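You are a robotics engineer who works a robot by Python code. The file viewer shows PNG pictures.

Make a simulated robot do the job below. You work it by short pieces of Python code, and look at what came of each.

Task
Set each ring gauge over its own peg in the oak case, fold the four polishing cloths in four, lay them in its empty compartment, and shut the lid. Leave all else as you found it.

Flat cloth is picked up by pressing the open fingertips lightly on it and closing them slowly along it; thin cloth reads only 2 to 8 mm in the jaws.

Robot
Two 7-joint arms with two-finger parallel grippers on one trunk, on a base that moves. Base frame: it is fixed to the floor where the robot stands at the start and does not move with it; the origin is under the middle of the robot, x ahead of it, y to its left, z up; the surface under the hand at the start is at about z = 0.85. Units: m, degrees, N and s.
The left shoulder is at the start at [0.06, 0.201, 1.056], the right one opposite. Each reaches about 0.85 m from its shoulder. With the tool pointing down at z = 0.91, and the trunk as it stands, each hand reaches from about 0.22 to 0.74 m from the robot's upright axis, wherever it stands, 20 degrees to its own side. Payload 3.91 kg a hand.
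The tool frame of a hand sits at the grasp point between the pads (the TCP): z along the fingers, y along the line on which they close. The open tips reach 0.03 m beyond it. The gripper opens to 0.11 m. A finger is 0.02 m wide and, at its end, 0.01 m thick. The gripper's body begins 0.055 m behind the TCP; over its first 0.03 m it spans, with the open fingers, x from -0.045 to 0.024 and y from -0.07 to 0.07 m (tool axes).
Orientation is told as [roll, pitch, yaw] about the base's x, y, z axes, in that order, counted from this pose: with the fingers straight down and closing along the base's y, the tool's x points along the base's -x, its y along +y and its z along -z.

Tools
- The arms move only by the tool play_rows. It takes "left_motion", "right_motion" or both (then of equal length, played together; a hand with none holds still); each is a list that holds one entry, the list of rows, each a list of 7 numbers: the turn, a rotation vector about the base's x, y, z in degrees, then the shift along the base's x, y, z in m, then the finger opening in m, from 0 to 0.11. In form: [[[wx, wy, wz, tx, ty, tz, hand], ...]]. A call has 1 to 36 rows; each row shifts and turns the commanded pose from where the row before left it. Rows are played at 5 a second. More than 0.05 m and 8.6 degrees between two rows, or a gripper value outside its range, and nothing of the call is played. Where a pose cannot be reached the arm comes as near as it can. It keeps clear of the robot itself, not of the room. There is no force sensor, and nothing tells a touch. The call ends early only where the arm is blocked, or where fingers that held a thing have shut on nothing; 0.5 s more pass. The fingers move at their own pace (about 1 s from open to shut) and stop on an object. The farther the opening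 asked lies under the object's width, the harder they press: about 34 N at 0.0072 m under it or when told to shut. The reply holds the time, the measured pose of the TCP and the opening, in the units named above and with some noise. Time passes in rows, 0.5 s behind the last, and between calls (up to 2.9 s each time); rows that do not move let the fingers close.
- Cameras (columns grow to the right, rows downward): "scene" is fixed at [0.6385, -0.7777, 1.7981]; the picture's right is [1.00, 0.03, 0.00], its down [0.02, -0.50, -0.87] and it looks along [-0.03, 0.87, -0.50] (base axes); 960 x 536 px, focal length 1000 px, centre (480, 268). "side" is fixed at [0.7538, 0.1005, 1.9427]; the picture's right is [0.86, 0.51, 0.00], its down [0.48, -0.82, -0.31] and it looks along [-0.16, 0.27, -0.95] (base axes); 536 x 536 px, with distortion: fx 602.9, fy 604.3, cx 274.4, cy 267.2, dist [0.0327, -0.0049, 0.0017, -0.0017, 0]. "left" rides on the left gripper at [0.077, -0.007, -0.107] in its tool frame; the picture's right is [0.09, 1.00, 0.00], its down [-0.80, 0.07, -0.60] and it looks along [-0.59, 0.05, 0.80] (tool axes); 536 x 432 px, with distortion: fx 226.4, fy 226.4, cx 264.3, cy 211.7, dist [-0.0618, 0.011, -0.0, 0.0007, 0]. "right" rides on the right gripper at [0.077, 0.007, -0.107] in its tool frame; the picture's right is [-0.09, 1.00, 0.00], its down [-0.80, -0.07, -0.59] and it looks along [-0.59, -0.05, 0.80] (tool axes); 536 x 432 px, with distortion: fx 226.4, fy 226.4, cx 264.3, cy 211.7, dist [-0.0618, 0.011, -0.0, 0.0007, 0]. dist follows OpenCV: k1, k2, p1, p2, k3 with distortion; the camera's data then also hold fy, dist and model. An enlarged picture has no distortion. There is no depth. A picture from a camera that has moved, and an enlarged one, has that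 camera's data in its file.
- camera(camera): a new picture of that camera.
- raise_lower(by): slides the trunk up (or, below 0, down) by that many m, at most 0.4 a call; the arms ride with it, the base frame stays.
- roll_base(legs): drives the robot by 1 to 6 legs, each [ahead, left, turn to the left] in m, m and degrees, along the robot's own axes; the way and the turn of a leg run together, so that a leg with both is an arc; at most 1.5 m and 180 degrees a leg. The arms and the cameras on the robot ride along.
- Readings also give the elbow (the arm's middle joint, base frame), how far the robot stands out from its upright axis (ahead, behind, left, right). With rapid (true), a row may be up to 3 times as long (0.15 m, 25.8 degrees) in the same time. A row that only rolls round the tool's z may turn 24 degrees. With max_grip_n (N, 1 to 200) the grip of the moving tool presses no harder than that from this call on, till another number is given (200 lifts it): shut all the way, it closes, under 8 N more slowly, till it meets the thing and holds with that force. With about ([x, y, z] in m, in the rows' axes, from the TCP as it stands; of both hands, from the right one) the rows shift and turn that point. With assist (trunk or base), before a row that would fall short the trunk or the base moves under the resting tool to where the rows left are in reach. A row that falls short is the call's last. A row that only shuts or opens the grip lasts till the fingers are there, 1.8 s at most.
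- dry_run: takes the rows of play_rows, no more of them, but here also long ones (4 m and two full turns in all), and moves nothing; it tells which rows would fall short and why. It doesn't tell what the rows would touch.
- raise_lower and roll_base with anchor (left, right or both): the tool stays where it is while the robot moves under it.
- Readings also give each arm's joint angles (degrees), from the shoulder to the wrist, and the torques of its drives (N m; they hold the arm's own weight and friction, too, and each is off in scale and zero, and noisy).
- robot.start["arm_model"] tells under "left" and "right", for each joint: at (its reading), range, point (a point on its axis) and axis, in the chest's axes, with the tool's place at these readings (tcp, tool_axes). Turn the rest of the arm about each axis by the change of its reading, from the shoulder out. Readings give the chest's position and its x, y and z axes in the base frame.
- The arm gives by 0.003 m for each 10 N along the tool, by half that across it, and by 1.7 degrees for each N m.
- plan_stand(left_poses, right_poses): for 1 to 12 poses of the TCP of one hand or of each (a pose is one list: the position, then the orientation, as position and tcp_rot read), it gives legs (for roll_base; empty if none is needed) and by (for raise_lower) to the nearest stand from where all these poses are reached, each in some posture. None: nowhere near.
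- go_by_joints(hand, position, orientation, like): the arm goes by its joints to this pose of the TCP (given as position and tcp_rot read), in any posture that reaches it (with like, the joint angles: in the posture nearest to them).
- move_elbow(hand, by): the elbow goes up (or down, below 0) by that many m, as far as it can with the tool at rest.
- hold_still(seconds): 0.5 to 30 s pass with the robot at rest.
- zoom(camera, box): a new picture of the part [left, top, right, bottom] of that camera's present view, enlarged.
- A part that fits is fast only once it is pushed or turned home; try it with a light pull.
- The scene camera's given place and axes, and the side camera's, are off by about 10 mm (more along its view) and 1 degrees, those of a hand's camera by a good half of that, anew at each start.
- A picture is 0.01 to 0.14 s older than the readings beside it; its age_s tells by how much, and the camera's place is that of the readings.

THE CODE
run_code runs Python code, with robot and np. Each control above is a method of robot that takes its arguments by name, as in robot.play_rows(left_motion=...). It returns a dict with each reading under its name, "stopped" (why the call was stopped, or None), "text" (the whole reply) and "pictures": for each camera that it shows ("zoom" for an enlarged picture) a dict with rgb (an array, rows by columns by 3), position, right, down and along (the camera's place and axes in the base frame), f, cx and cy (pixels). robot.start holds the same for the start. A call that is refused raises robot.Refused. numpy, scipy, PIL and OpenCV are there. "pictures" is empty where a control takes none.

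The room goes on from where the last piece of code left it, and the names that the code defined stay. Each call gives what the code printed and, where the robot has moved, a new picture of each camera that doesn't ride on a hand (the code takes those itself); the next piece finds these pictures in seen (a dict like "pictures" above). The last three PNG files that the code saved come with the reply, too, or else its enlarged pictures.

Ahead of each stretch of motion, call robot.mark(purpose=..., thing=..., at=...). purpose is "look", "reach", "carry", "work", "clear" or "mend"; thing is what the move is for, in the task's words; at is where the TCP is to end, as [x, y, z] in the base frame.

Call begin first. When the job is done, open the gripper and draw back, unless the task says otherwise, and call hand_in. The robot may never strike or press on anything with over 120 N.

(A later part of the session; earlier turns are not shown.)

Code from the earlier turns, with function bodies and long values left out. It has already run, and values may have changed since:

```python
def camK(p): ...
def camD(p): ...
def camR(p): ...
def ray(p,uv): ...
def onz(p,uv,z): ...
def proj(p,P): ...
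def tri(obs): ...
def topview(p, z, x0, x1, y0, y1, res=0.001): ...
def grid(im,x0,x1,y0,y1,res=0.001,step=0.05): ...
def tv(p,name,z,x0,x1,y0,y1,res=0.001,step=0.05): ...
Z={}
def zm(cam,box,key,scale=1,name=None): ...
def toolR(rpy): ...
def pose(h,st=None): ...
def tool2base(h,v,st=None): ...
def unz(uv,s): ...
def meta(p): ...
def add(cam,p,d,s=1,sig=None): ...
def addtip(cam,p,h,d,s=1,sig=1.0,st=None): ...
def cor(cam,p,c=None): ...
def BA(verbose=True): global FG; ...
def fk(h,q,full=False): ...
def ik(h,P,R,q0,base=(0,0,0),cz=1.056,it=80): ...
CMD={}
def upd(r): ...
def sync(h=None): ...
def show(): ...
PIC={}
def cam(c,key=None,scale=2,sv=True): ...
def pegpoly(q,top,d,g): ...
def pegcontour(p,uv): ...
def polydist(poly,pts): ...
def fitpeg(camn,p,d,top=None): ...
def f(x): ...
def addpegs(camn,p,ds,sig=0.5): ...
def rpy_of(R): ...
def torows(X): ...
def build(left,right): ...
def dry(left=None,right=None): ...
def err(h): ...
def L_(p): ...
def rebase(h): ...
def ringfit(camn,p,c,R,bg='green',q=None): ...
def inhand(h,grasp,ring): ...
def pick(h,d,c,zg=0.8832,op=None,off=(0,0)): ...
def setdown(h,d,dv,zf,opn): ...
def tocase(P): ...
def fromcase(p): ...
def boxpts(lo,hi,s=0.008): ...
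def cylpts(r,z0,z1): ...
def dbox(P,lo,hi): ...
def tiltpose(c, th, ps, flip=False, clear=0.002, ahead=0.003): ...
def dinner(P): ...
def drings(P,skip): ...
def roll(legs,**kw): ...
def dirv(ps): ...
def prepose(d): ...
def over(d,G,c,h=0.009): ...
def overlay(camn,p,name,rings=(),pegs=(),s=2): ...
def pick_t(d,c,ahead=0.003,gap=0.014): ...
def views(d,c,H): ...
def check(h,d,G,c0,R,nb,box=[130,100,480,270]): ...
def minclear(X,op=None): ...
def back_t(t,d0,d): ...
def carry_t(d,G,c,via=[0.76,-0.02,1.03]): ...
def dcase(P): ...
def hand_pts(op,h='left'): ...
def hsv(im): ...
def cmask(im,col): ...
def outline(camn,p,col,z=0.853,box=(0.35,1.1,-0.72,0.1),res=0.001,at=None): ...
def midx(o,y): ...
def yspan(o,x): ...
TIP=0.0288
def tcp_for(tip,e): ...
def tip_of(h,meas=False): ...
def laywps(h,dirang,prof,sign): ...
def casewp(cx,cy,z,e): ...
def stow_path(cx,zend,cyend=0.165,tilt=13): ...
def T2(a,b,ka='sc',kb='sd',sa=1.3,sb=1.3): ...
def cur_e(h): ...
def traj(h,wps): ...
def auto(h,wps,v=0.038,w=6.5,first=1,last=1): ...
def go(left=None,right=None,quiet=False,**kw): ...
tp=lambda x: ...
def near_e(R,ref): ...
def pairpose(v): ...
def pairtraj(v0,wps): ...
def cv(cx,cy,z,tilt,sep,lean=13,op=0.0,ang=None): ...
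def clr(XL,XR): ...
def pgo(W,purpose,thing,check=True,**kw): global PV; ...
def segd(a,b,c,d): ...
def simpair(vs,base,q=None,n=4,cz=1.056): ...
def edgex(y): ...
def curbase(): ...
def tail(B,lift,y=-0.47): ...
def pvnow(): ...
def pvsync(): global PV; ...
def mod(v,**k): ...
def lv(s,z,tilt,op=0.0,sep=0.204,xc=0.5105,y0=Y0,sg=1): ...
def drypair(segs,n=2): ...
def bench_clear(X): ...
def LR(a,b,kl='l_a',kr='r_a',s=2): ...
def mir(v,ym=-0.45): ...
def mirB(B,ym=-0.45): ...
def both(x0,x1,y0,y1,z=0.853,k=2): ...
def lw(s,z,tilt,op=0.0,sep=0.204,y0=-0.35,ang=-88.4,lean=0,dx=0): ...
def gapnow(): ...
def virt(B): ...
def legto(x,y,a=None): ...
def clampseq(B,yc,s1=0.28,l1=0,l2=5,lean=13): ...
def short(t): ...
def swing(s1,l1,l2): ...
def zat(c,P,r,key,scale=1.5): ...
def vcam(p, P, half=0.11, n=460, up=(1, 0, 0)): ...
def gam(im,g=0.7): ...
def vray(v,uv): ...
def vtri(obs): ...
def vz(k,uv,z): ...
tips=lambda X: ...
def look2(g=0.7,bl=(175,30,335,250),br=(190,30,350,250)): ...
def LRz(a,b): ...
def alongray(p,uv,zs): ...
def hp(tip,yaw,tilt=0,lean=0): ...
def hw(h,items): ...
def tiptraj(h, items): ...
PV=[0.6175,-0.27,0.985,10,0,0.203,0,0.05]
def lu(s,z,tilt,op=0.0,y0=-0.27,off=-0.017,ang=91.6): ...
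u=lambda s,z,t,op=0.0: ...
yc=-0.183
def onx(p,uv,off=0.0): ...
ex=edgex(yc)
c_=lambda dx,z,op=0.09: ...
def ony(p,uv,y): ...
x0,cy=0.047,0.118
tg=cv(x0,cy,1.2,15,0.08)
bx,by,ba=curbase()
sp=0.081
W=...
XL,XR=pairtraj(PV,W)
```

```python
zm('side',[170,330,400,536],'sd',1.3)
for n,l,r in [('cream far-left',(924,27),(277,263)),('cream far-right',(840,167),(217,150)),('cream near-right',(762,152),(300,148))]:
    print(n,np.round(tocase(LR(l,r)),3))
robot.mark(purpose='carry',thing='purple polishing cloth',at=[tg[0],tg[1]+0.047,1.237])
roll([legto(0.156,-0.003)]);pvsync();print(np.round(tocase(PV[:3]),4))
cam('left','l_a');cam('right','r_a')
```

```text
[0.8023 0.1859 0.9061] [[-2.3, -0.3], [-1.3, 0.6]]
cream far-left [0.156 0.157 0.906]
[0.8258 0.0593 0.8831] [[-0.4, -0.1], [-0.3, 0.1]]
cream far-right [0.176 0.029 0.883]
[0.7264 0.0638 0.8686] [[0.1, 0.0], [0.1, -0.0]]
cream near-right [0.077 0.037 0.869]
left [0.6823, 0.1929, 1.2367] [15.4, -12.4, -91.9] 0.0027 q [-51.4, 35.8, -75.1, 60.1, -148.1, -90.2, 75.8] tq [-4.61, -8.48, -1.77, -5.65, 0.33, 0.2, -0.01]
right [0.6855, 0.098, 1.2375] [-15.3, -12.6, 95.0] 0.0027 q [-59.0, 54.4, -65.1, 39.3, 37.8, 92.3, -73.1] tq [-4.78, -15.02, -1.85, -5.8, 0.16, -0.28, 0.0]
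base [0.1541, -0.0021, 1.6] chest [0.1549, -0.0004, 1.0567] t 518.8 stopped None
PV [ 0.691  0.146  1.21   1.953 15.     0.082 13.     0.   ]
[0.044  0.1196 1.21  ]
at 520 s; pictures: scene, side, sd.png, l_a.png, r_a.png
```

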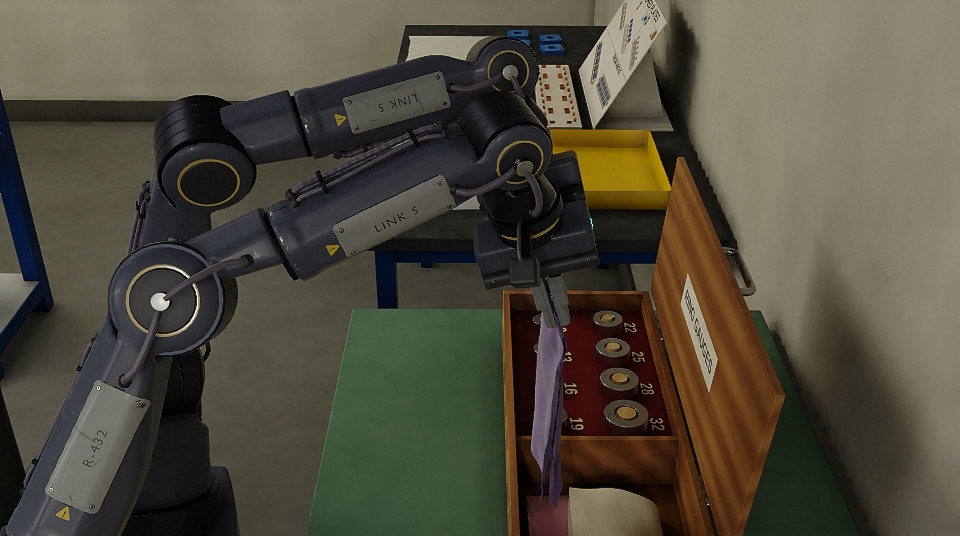

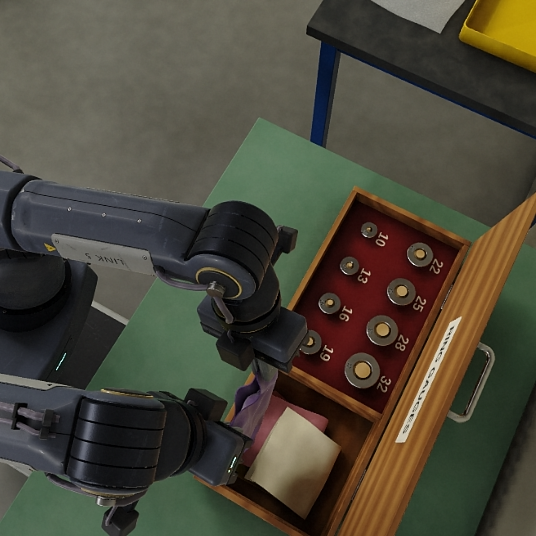

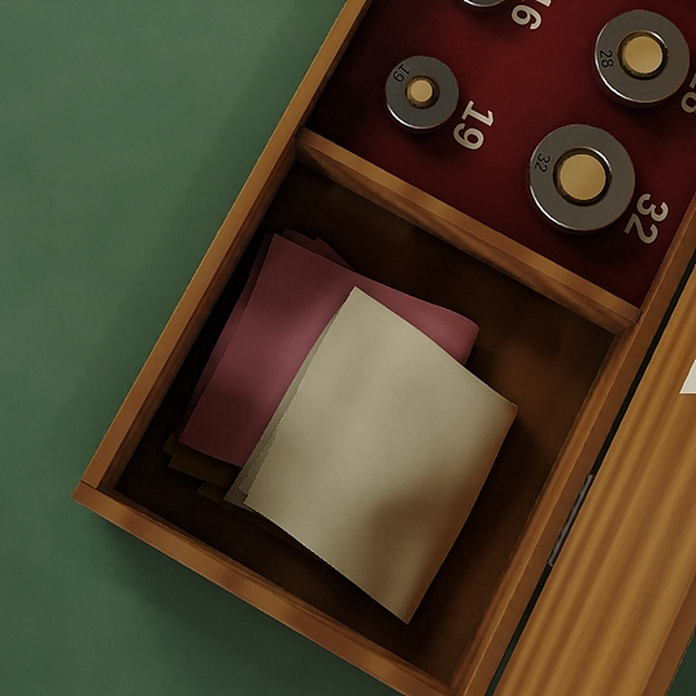

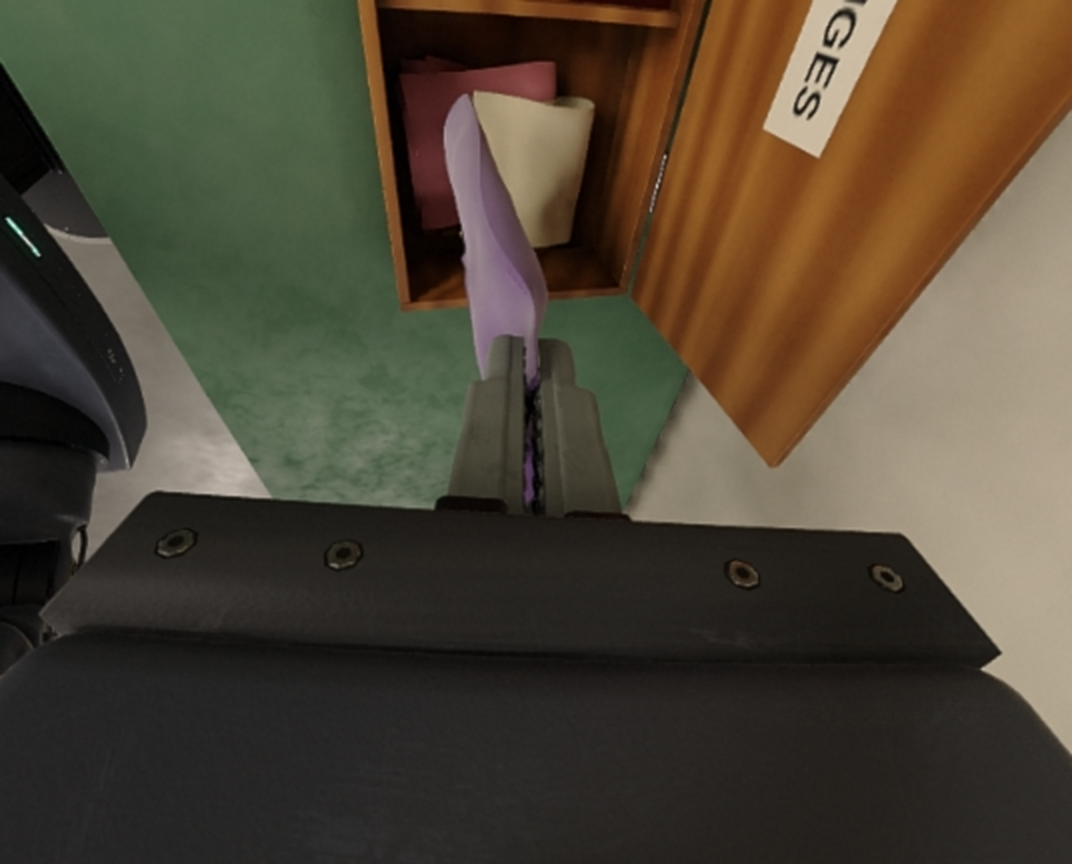

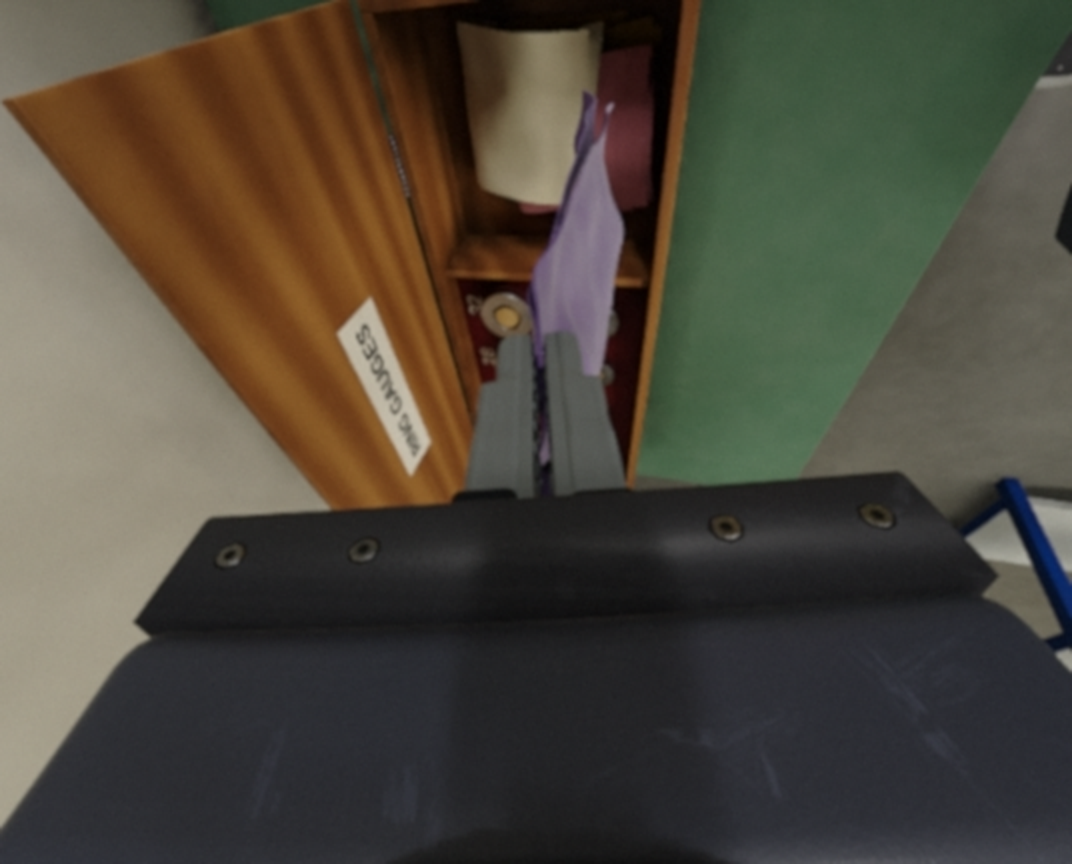

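```python
cam('left','l_a');cam('right','r_a')
zm('scene',[480,330,640,536],'sc',1.3)
for n,l,r in [('cream far-left',(594,104),(481,188)),('cream far-right',(570,241),(458,23)),('pink near-left',(401,75),(649,207)),('pink far-left',(555,63),(521,207)),('pink near-right',(425,229),(652,45))]:
    print(n,np.round(tocase(LR(l,r)),3))
```

```text
[0.8326 0.1886 0.8802] [[0.2, 0.0], [0.2, -0.0]]
cream far-left [0.187 0.158 0.88 ]
[0.8353 0.0577 0.8756] [[-0.1, -0.0], [-0.1, 0.0]]
cream far-right [0.186 0.028 0.876]
[0.6678 0.2005 0.88  ] [[-0.6, 0.0], [-0.5, 0.0]]
pink near-left [0.022 0.175 0.88 ]
[0.797  0.2134 0.8652] [[0.2, 0.0], [0.2, -0.0]]
pink far-left [0.152 0.184 0.865]
[0.6804 0.0753 0.8801] [[-0.5, 0.0], [-0.6, 0.0]]
pink near-right [0.031 0.05  0.88 ]
at 521 s; pictures: l_a.png, r_a.png, sc.png
```

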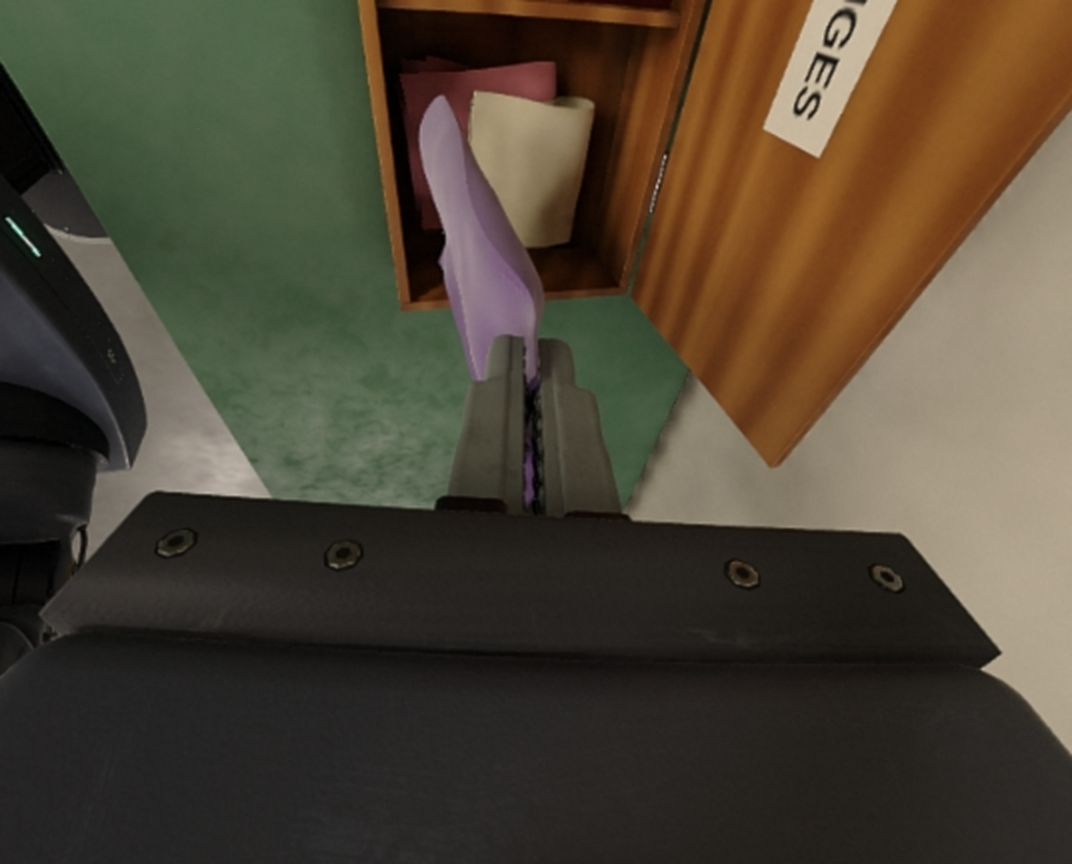

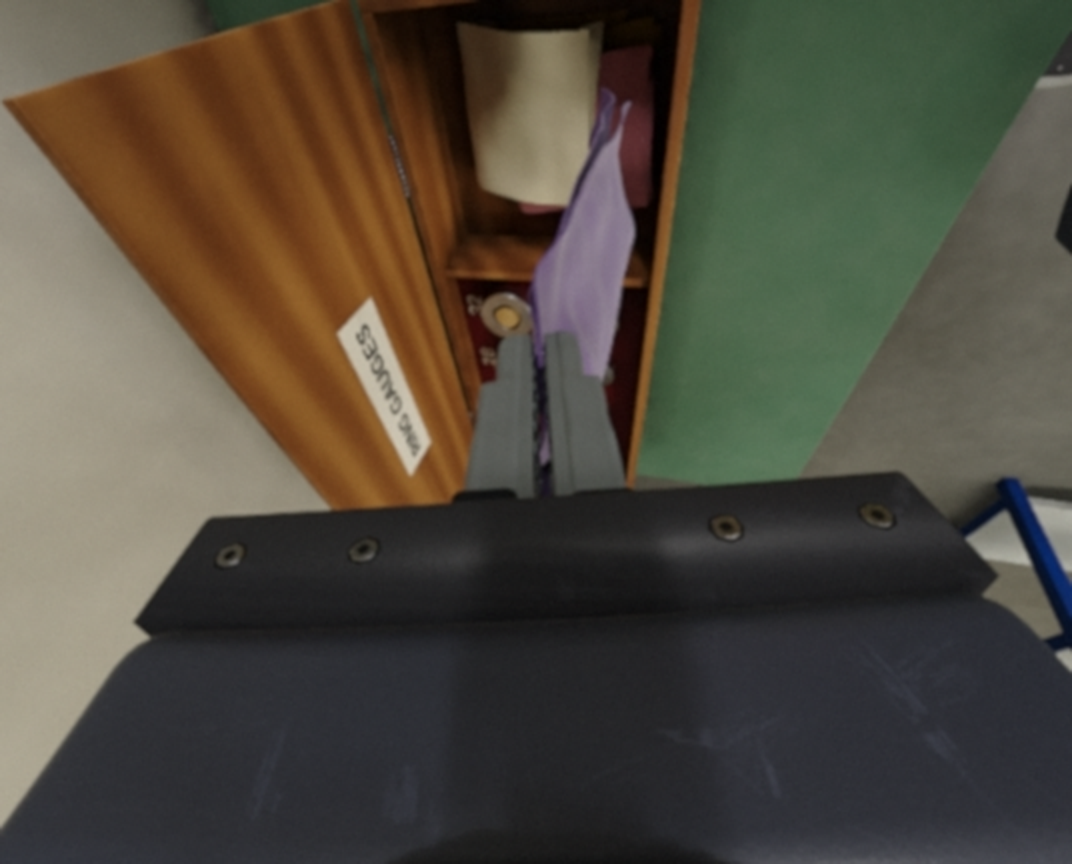

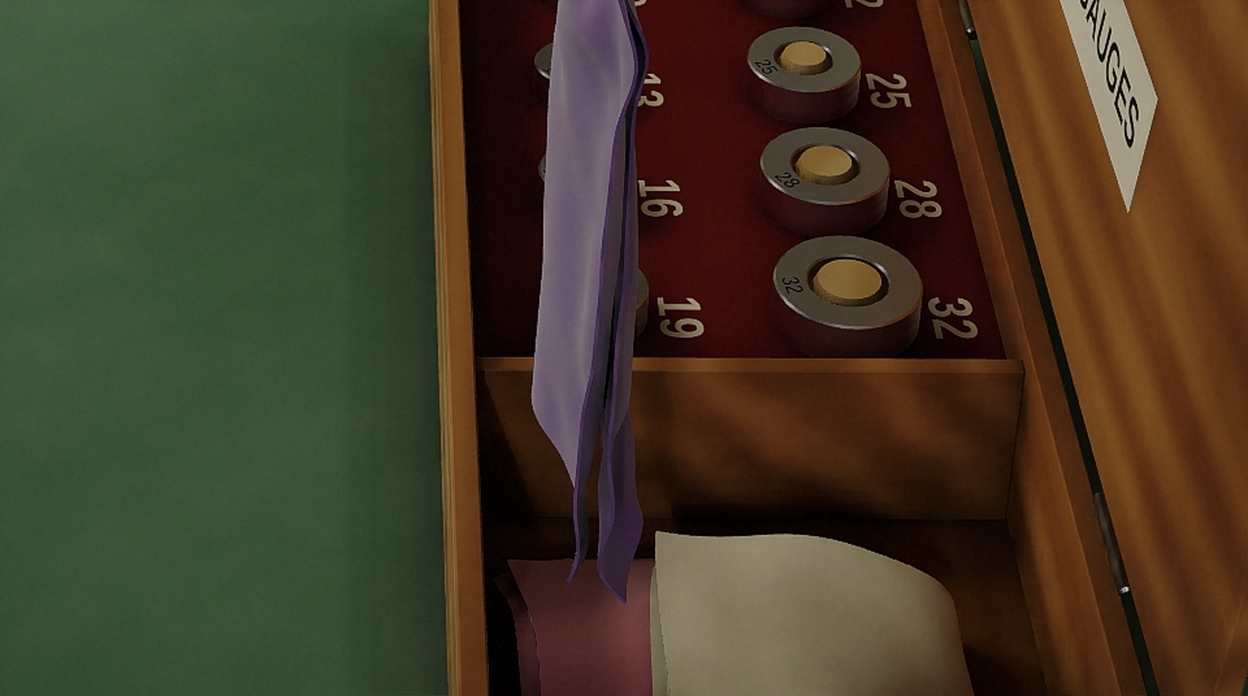

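```python
cam('left','l_a');cam('right','r_a')
zm('scene',[480,330,640,536],'sc',1.3)
pl=cor('left',PIC['l_a']);pr=cor('right',PIC['r_a']);ps=cor('scene',Z['sc'])
for n,s,r in [('near layer corner',(569,582),(631,102)),('far layer corner',(626,603),(607,89)),('crease end',(532,403),(634,228))]:
    X,res=tri([(ps,unz(s,1.3)),(pr,unz(r,2))]);print(n,np.round(tocase(X),3),res)
X,res=tri([(ps,unz((532,403),1.3)),(pl,unz((441,97),2))]);print('crease end',np.round(tocase(X),3),res)
X,res=tri([(ps,unz((657,532),1.3)),(pl,unz((475,92),2))]);print('cream near-left',np.round(tocase(X),3),res)
X,res=tri([(ps,unz((509,560),1.3)),(pl,unz((401,75),2))]);print('pink near-left',np.round(tocase(X),3),res)
print([np.round(tocase(tip_of(h)),3) for h in ('left','right')])
```

```text
near layer corner [0.037 0.064 0.975] [[0.8, -0.0], [0.3, -0.0]]
far layer corner [0.054 0.057 0.972] [[-2.4, 0.2], [-0.8, 0.1]]
crease end [0.028 0.145 0.983] [[1.8, 0.0], [0.5, 0.0]]
crease end [0.037 0.178 0.956] [[16.8, -1.4], [-6.1, -0.1]]
cream near-left [0.077 0.169 0.901] [[0.4, -0.1], [-0.1, -0.0]]
pink near-left [0.023 0.175 0.88 ] [[0.3, -0.0], [-0.1, -0.0]]
[array([0.044, 0.161, 1.21 ]), array([0.044, 0.079, 1.21 ])]
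at 521 s; pictures: l_a.png, r_a.png, sc.png
```

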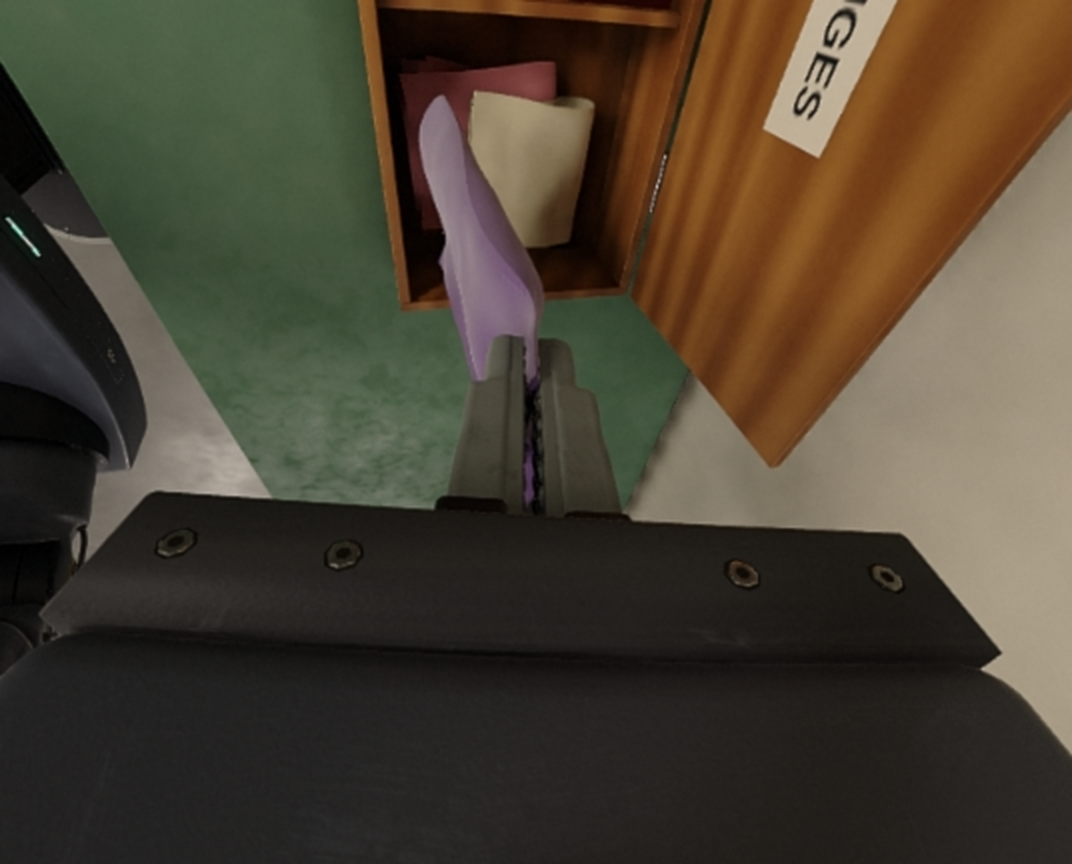

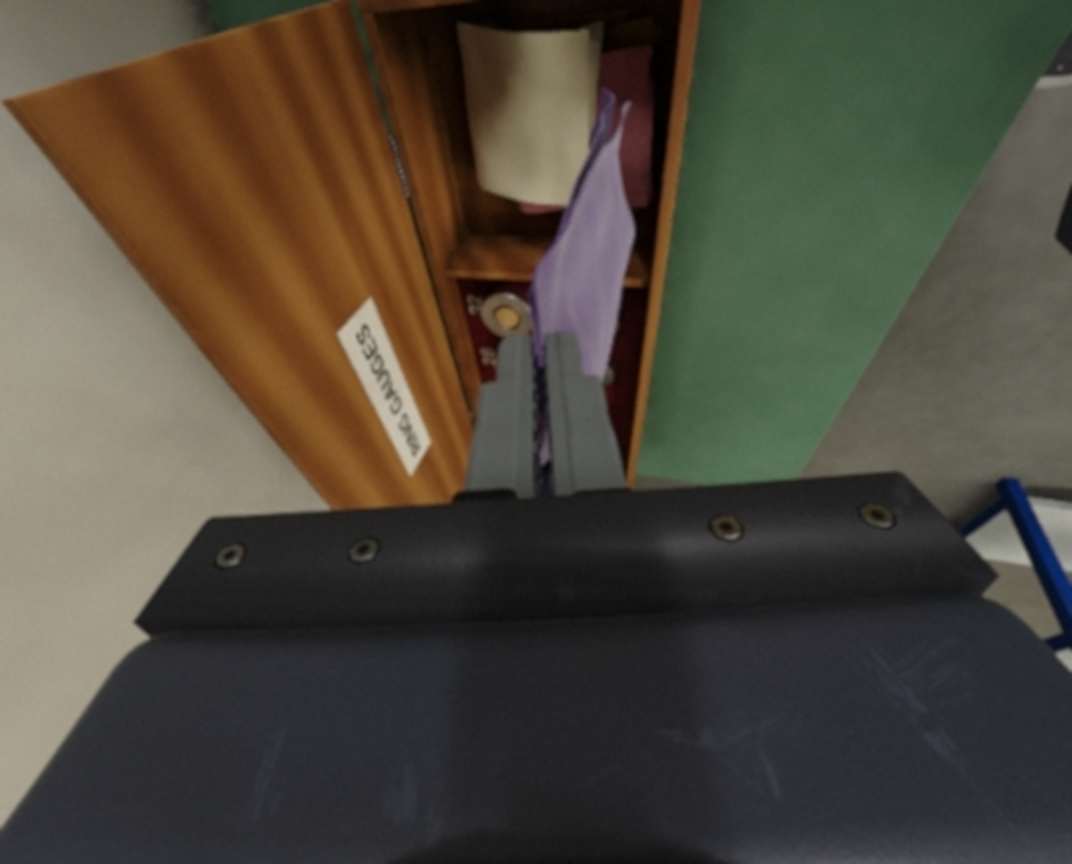

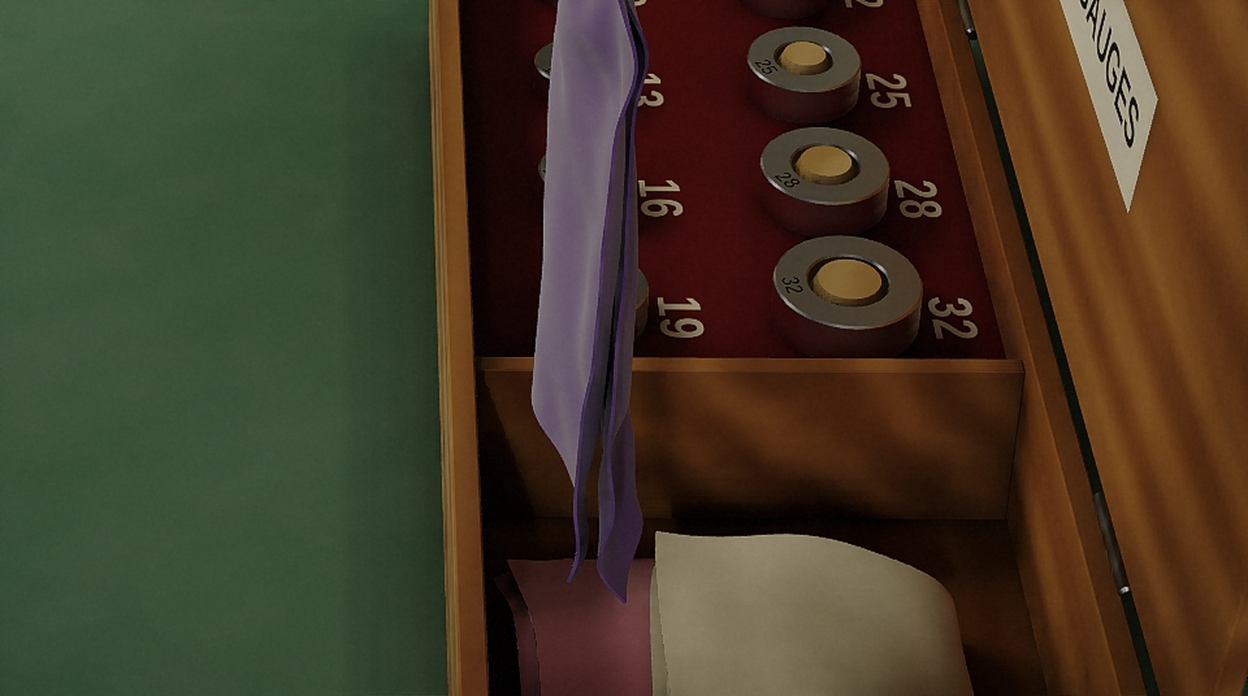

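```python
cy=0.116;sp=0.081
W=[(4,cv(0.046,cy,1.14,15,sp)),(6,cv(0.062,cy,1.112,16,sp)),(9,cv(0.112,cy,1.076,18,sp)),(14,cv(0.187,cy,1.022,20,sp))]
XL,XR=pairtraj(PV,W);dry(XL,XR)
pgo(W,'work','fold the purple polishing cloth in four, in the compartment')
cam('left','l_a');cam('right','r_a')
zm('scene',[480,380,700,536],'sc',1.3)
```

```text
every row is in reach
clear 0.032
left at [0.8228, 0.1927, 1.0486] [20.4, -12.1, -93.1] open 0.0027 err mm [-0.4 -0.1  0.2] q [-30.0, 57.9, -64.5, 56.2, -129.6, -69.0, 65.4]
right at [0.8262, 0.0986, 1.0481] [-20.5, -12.4, 96.1] open 0.0027 err mm [ 0.3 -0.3 -0.3] q [-41.8, 72.6, -58.3, 34.7, 43.9, 70.1, -81.1]
at 525 s; pictures: scene, side, l_a.png, r_a.png, sc.png
```

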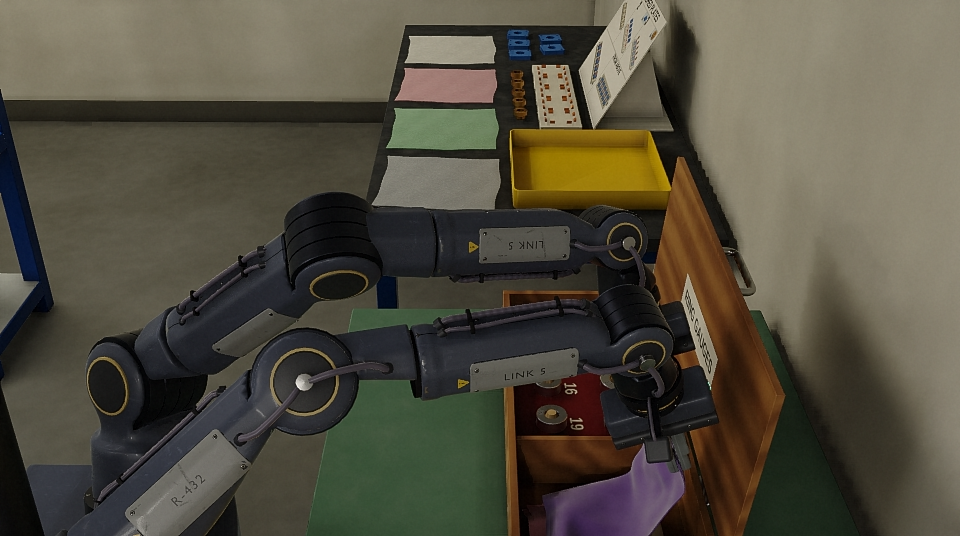

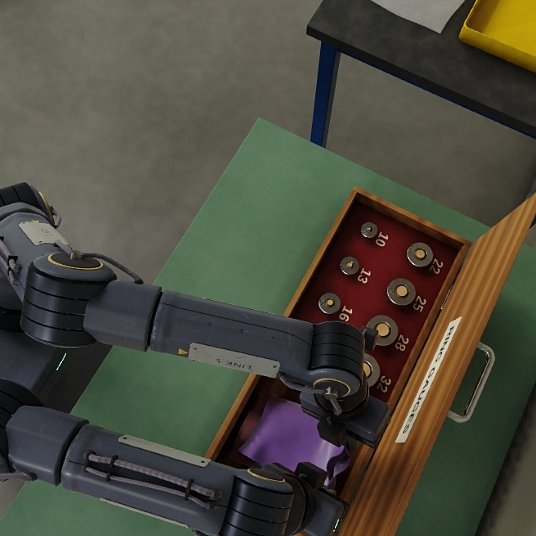

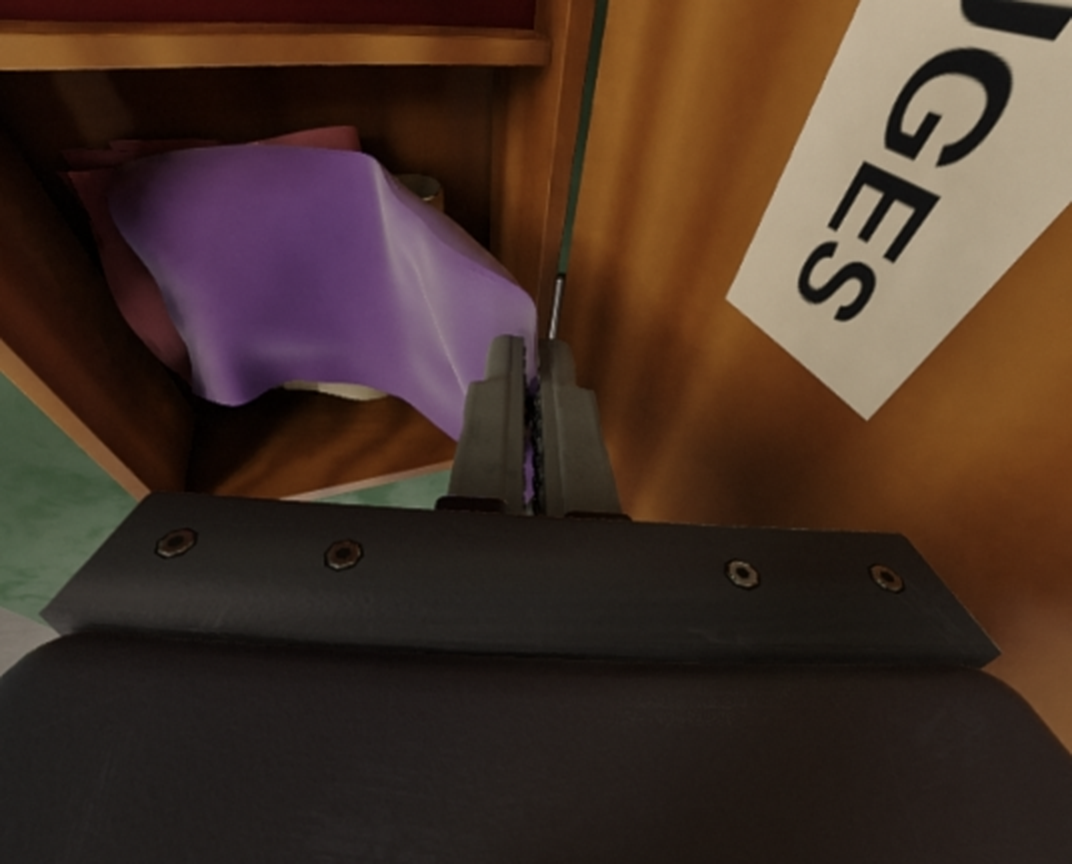

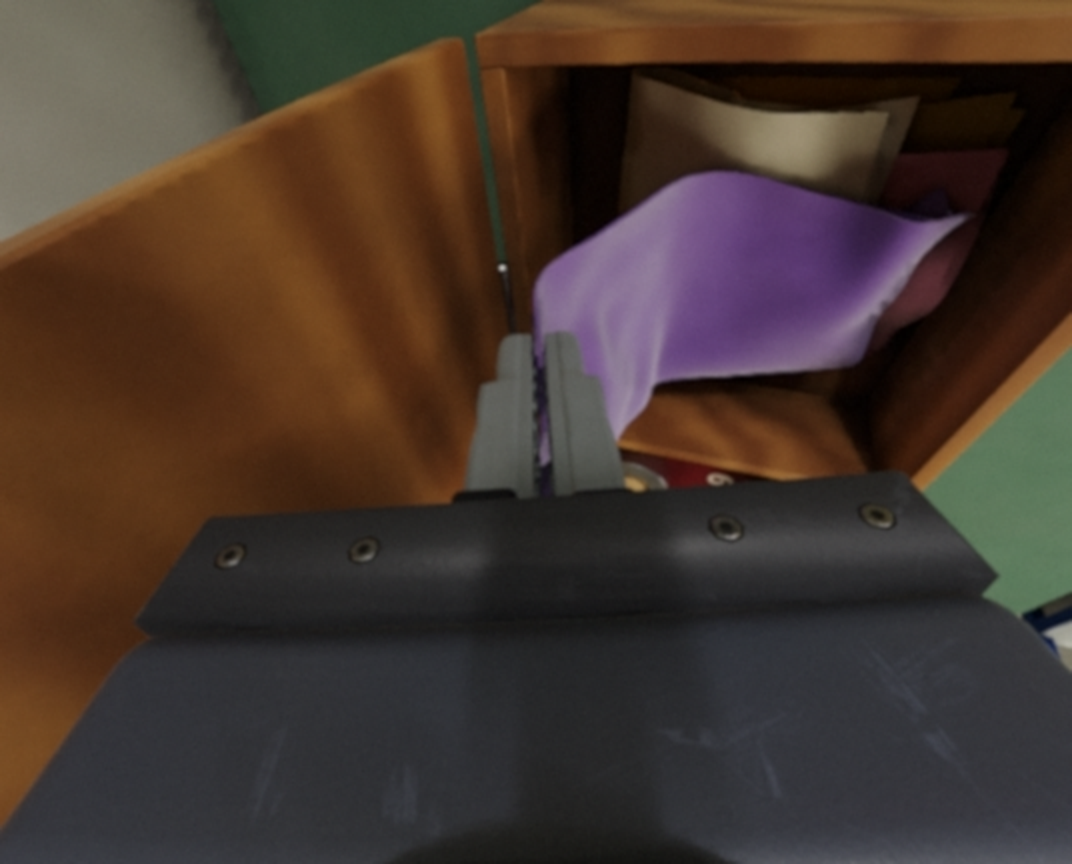

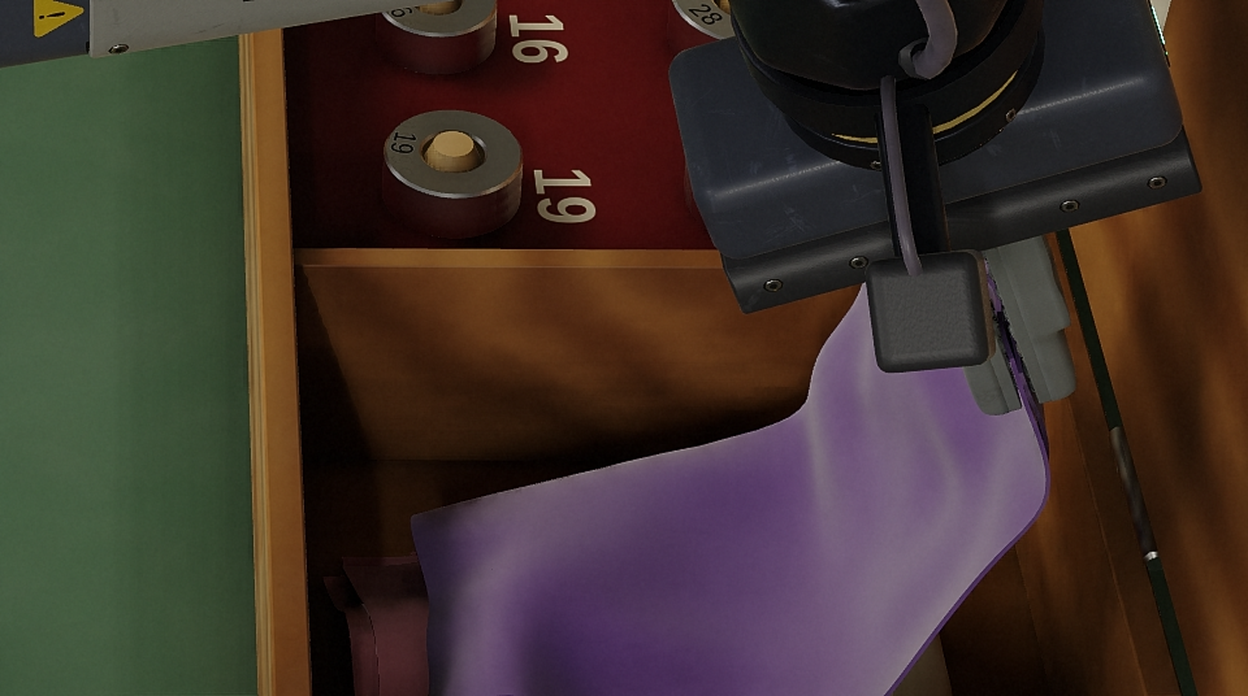

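```python
ps=cor('scene',Z['sc']);pl=cor('left',PIC['l_a']);pr=cor('right',PIC['r_a'])
X,res=tri([(ps,unz((412,517),1.3)),(pl,unz((108,200),2))]);print('crease end',np.round(tocase(X),3),res)
X,res=tri([(ps,unz((412,517),1.3)),(pr,unz((860,365),2))]);print('crease end',np.round(tocase(X),3),res)
print('corner',np.round(tocase(LR((193,392),(974,214))),3))
zm('right',[390,60,510,180],'zr',1.4);gam('zr.png') if False else None
zm('left',[30,60,200,215],'zl',1.4)
zm('side',[200,370,360,530],'sd',1.3)
```

```text
crease end [0.043 0.168 0.887] [[-0.5, -0.2], [0.3, 0.0]]
crease end [0.043 0.16  0.894] [[0.1, 0.3], [0.0, 0.1]]
[0.6856 0.0939 0.9015] [[0.5, -0.2], [0.8, 0.2]]
corner [0.037 0.068 0.902]
at 525 s; pictures: zr.png, zl.png, sd.png
```

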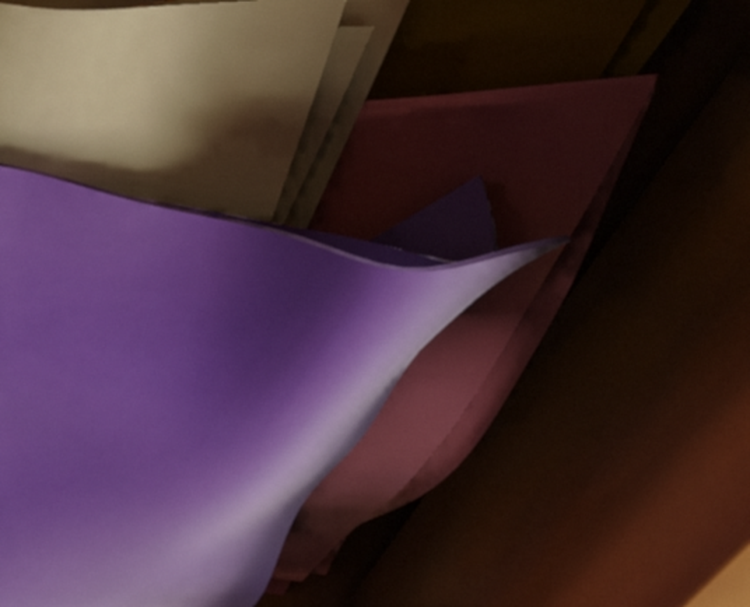

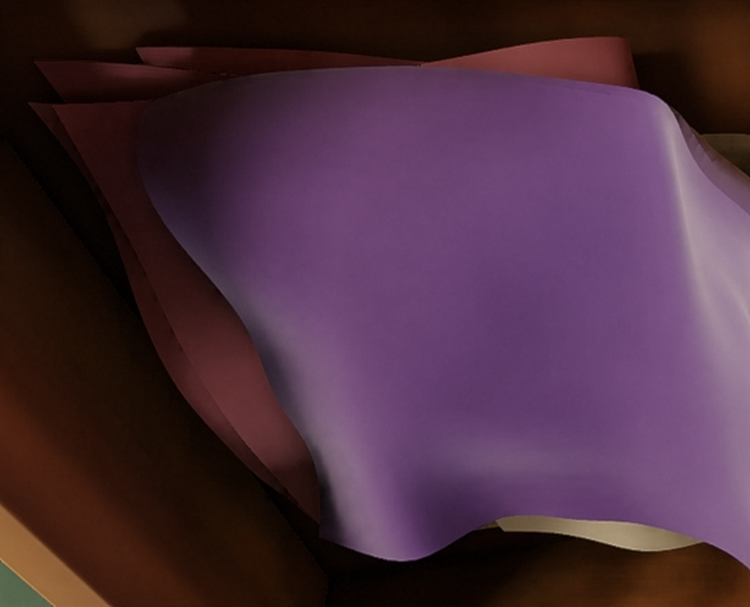

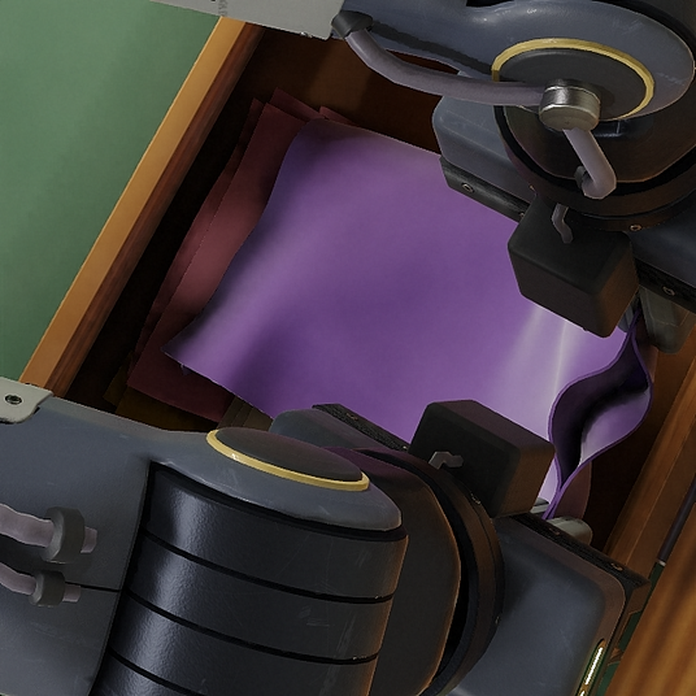

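```python
cy=0.119
W=[(3,cv(0.168,0.117,0.997,20,sp)),(7,cv(0.122,0.118,0.968,21,0.082)),(11,cv(0.084,cy,0.935,22,0.083)),(14,cv(0.068,cy,0.919,23,0.084))]
XL,XR=pairtraj(PV,W);dry(XL,XR)
pgo(W,'work','fold the purple polishing cloth in four, in the compartment')
cam('left','l_a');cam('right','r_a')
zm('side',[200,370,360,530],'sd',1.3)
```

```text
every row is in reach
clear 0.024
left at [0.7028, 0.1936, 0.9451] [23.6, -12.1, -93.6] open 0.0027 err mm [ 0.  -0.3  0.3] q [-40.1, 48.1, -59.7, 99.2, -119.8, -40.5, 39.2]
right at [0.7052, 0.0965, 0.9447] [-23.6, -12.0, 96.8] open 0.0027 err mm [-0.4 -0.5 -0.1] q [-61.9, 65.4, -53.5, 84.0, 51.5, 37.6, -97.9]
at 528 s; pictures: scene, side, l_a.png, r_a.png, sd.png
```

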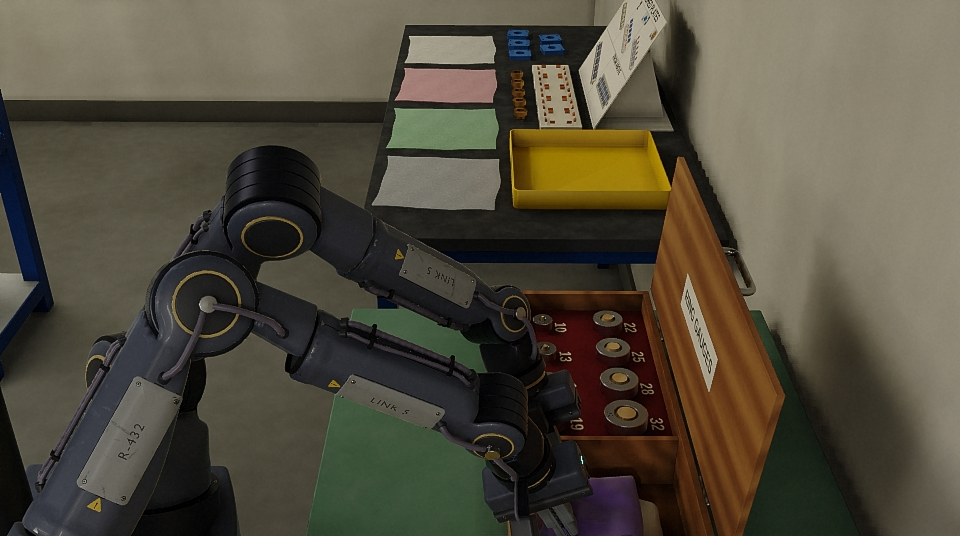

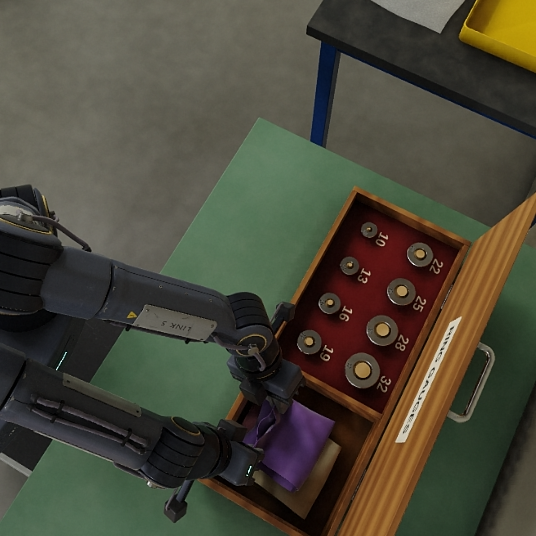

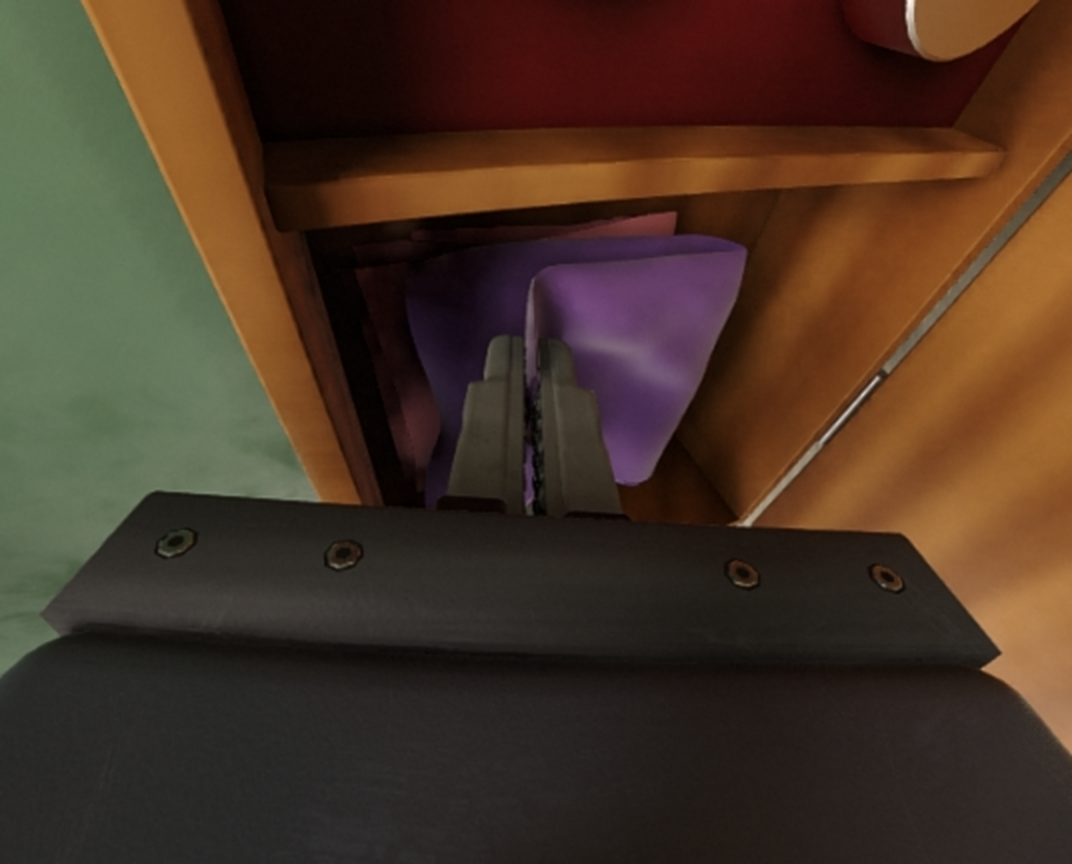

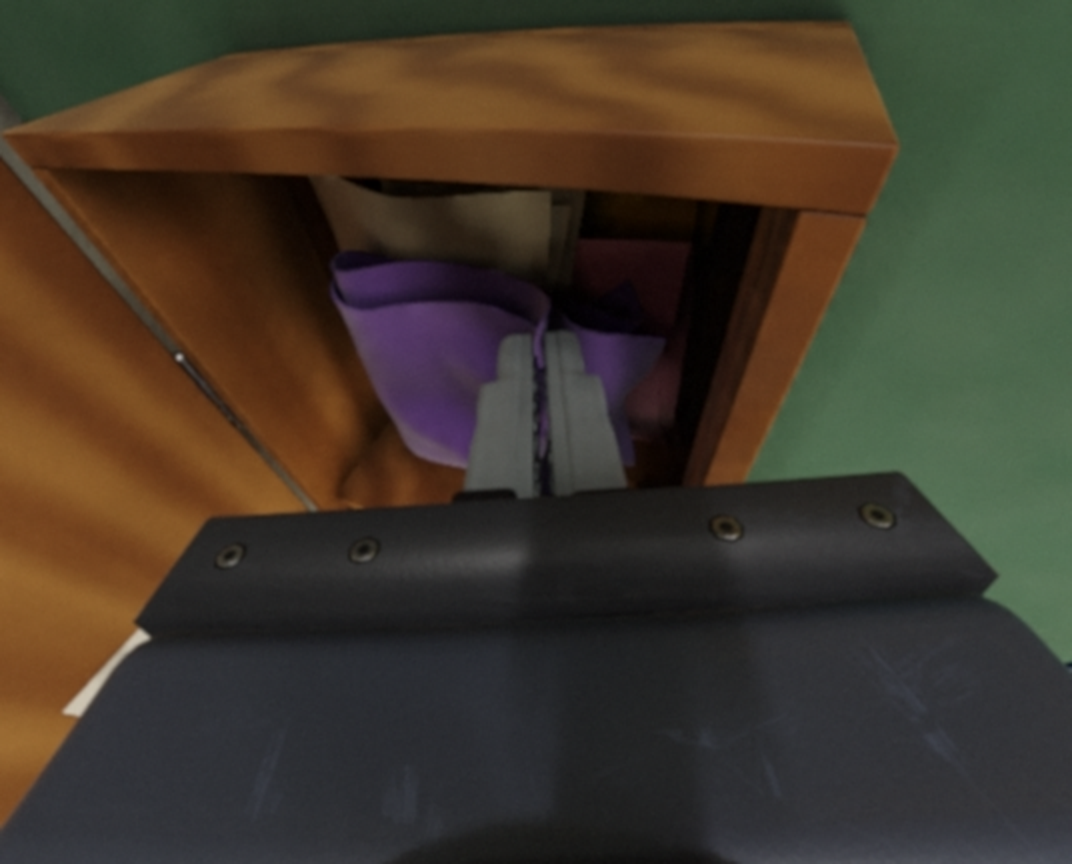

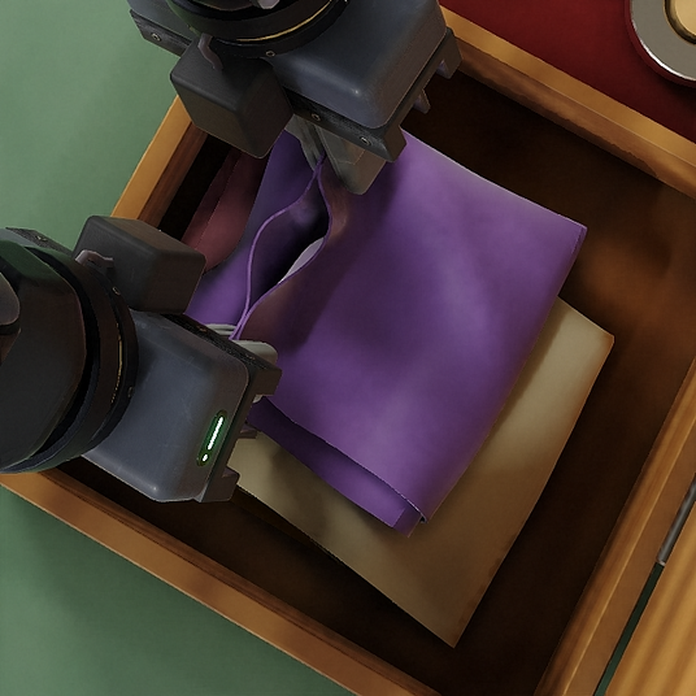

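```python
W=[(2,cv(0.067,cy,0.919,23,0.084,op=0.022)),(4,cv(0.064,cy,0.921,23,0.084,op=0.022)),(8,cv(0.047,cy,0.962,22,0.086,op=0.022)),(15,cv(0.0,0.105,1.07,14,0.17,lean=8,op=0.03))]
XL,XR=pairtraj(PV,W);dry(XL,XR)
pgo(W,'clear','purple polishing cloth')
cam('left','l_a');cam('right','r_a')
zm('side',[200,370,360,530],'sd',1.3)
```

```text
every row is in reach
clear 0.012
left at [0.6381, 0.2187, 1.0982] [14.3, -7.6, -90.5] open 0.0308 err mm [-0.   0.1  0.5] q [-61.8, 38.7, -85.0, 92.5, -145.9, -67.1, 61.8]
right at [0.6435, 0.0405, 1.0978] [-14.3, -7.6, 93.7] open 0.0308 err mm [ 0.3 -0.1  0.1] q [-73.8, 51.4, -69.6, 81.7, 34.6, 66.5, -86.5]
at 532 s; pictures: scene, side, l_a.png, r_a.png, sd.png
```

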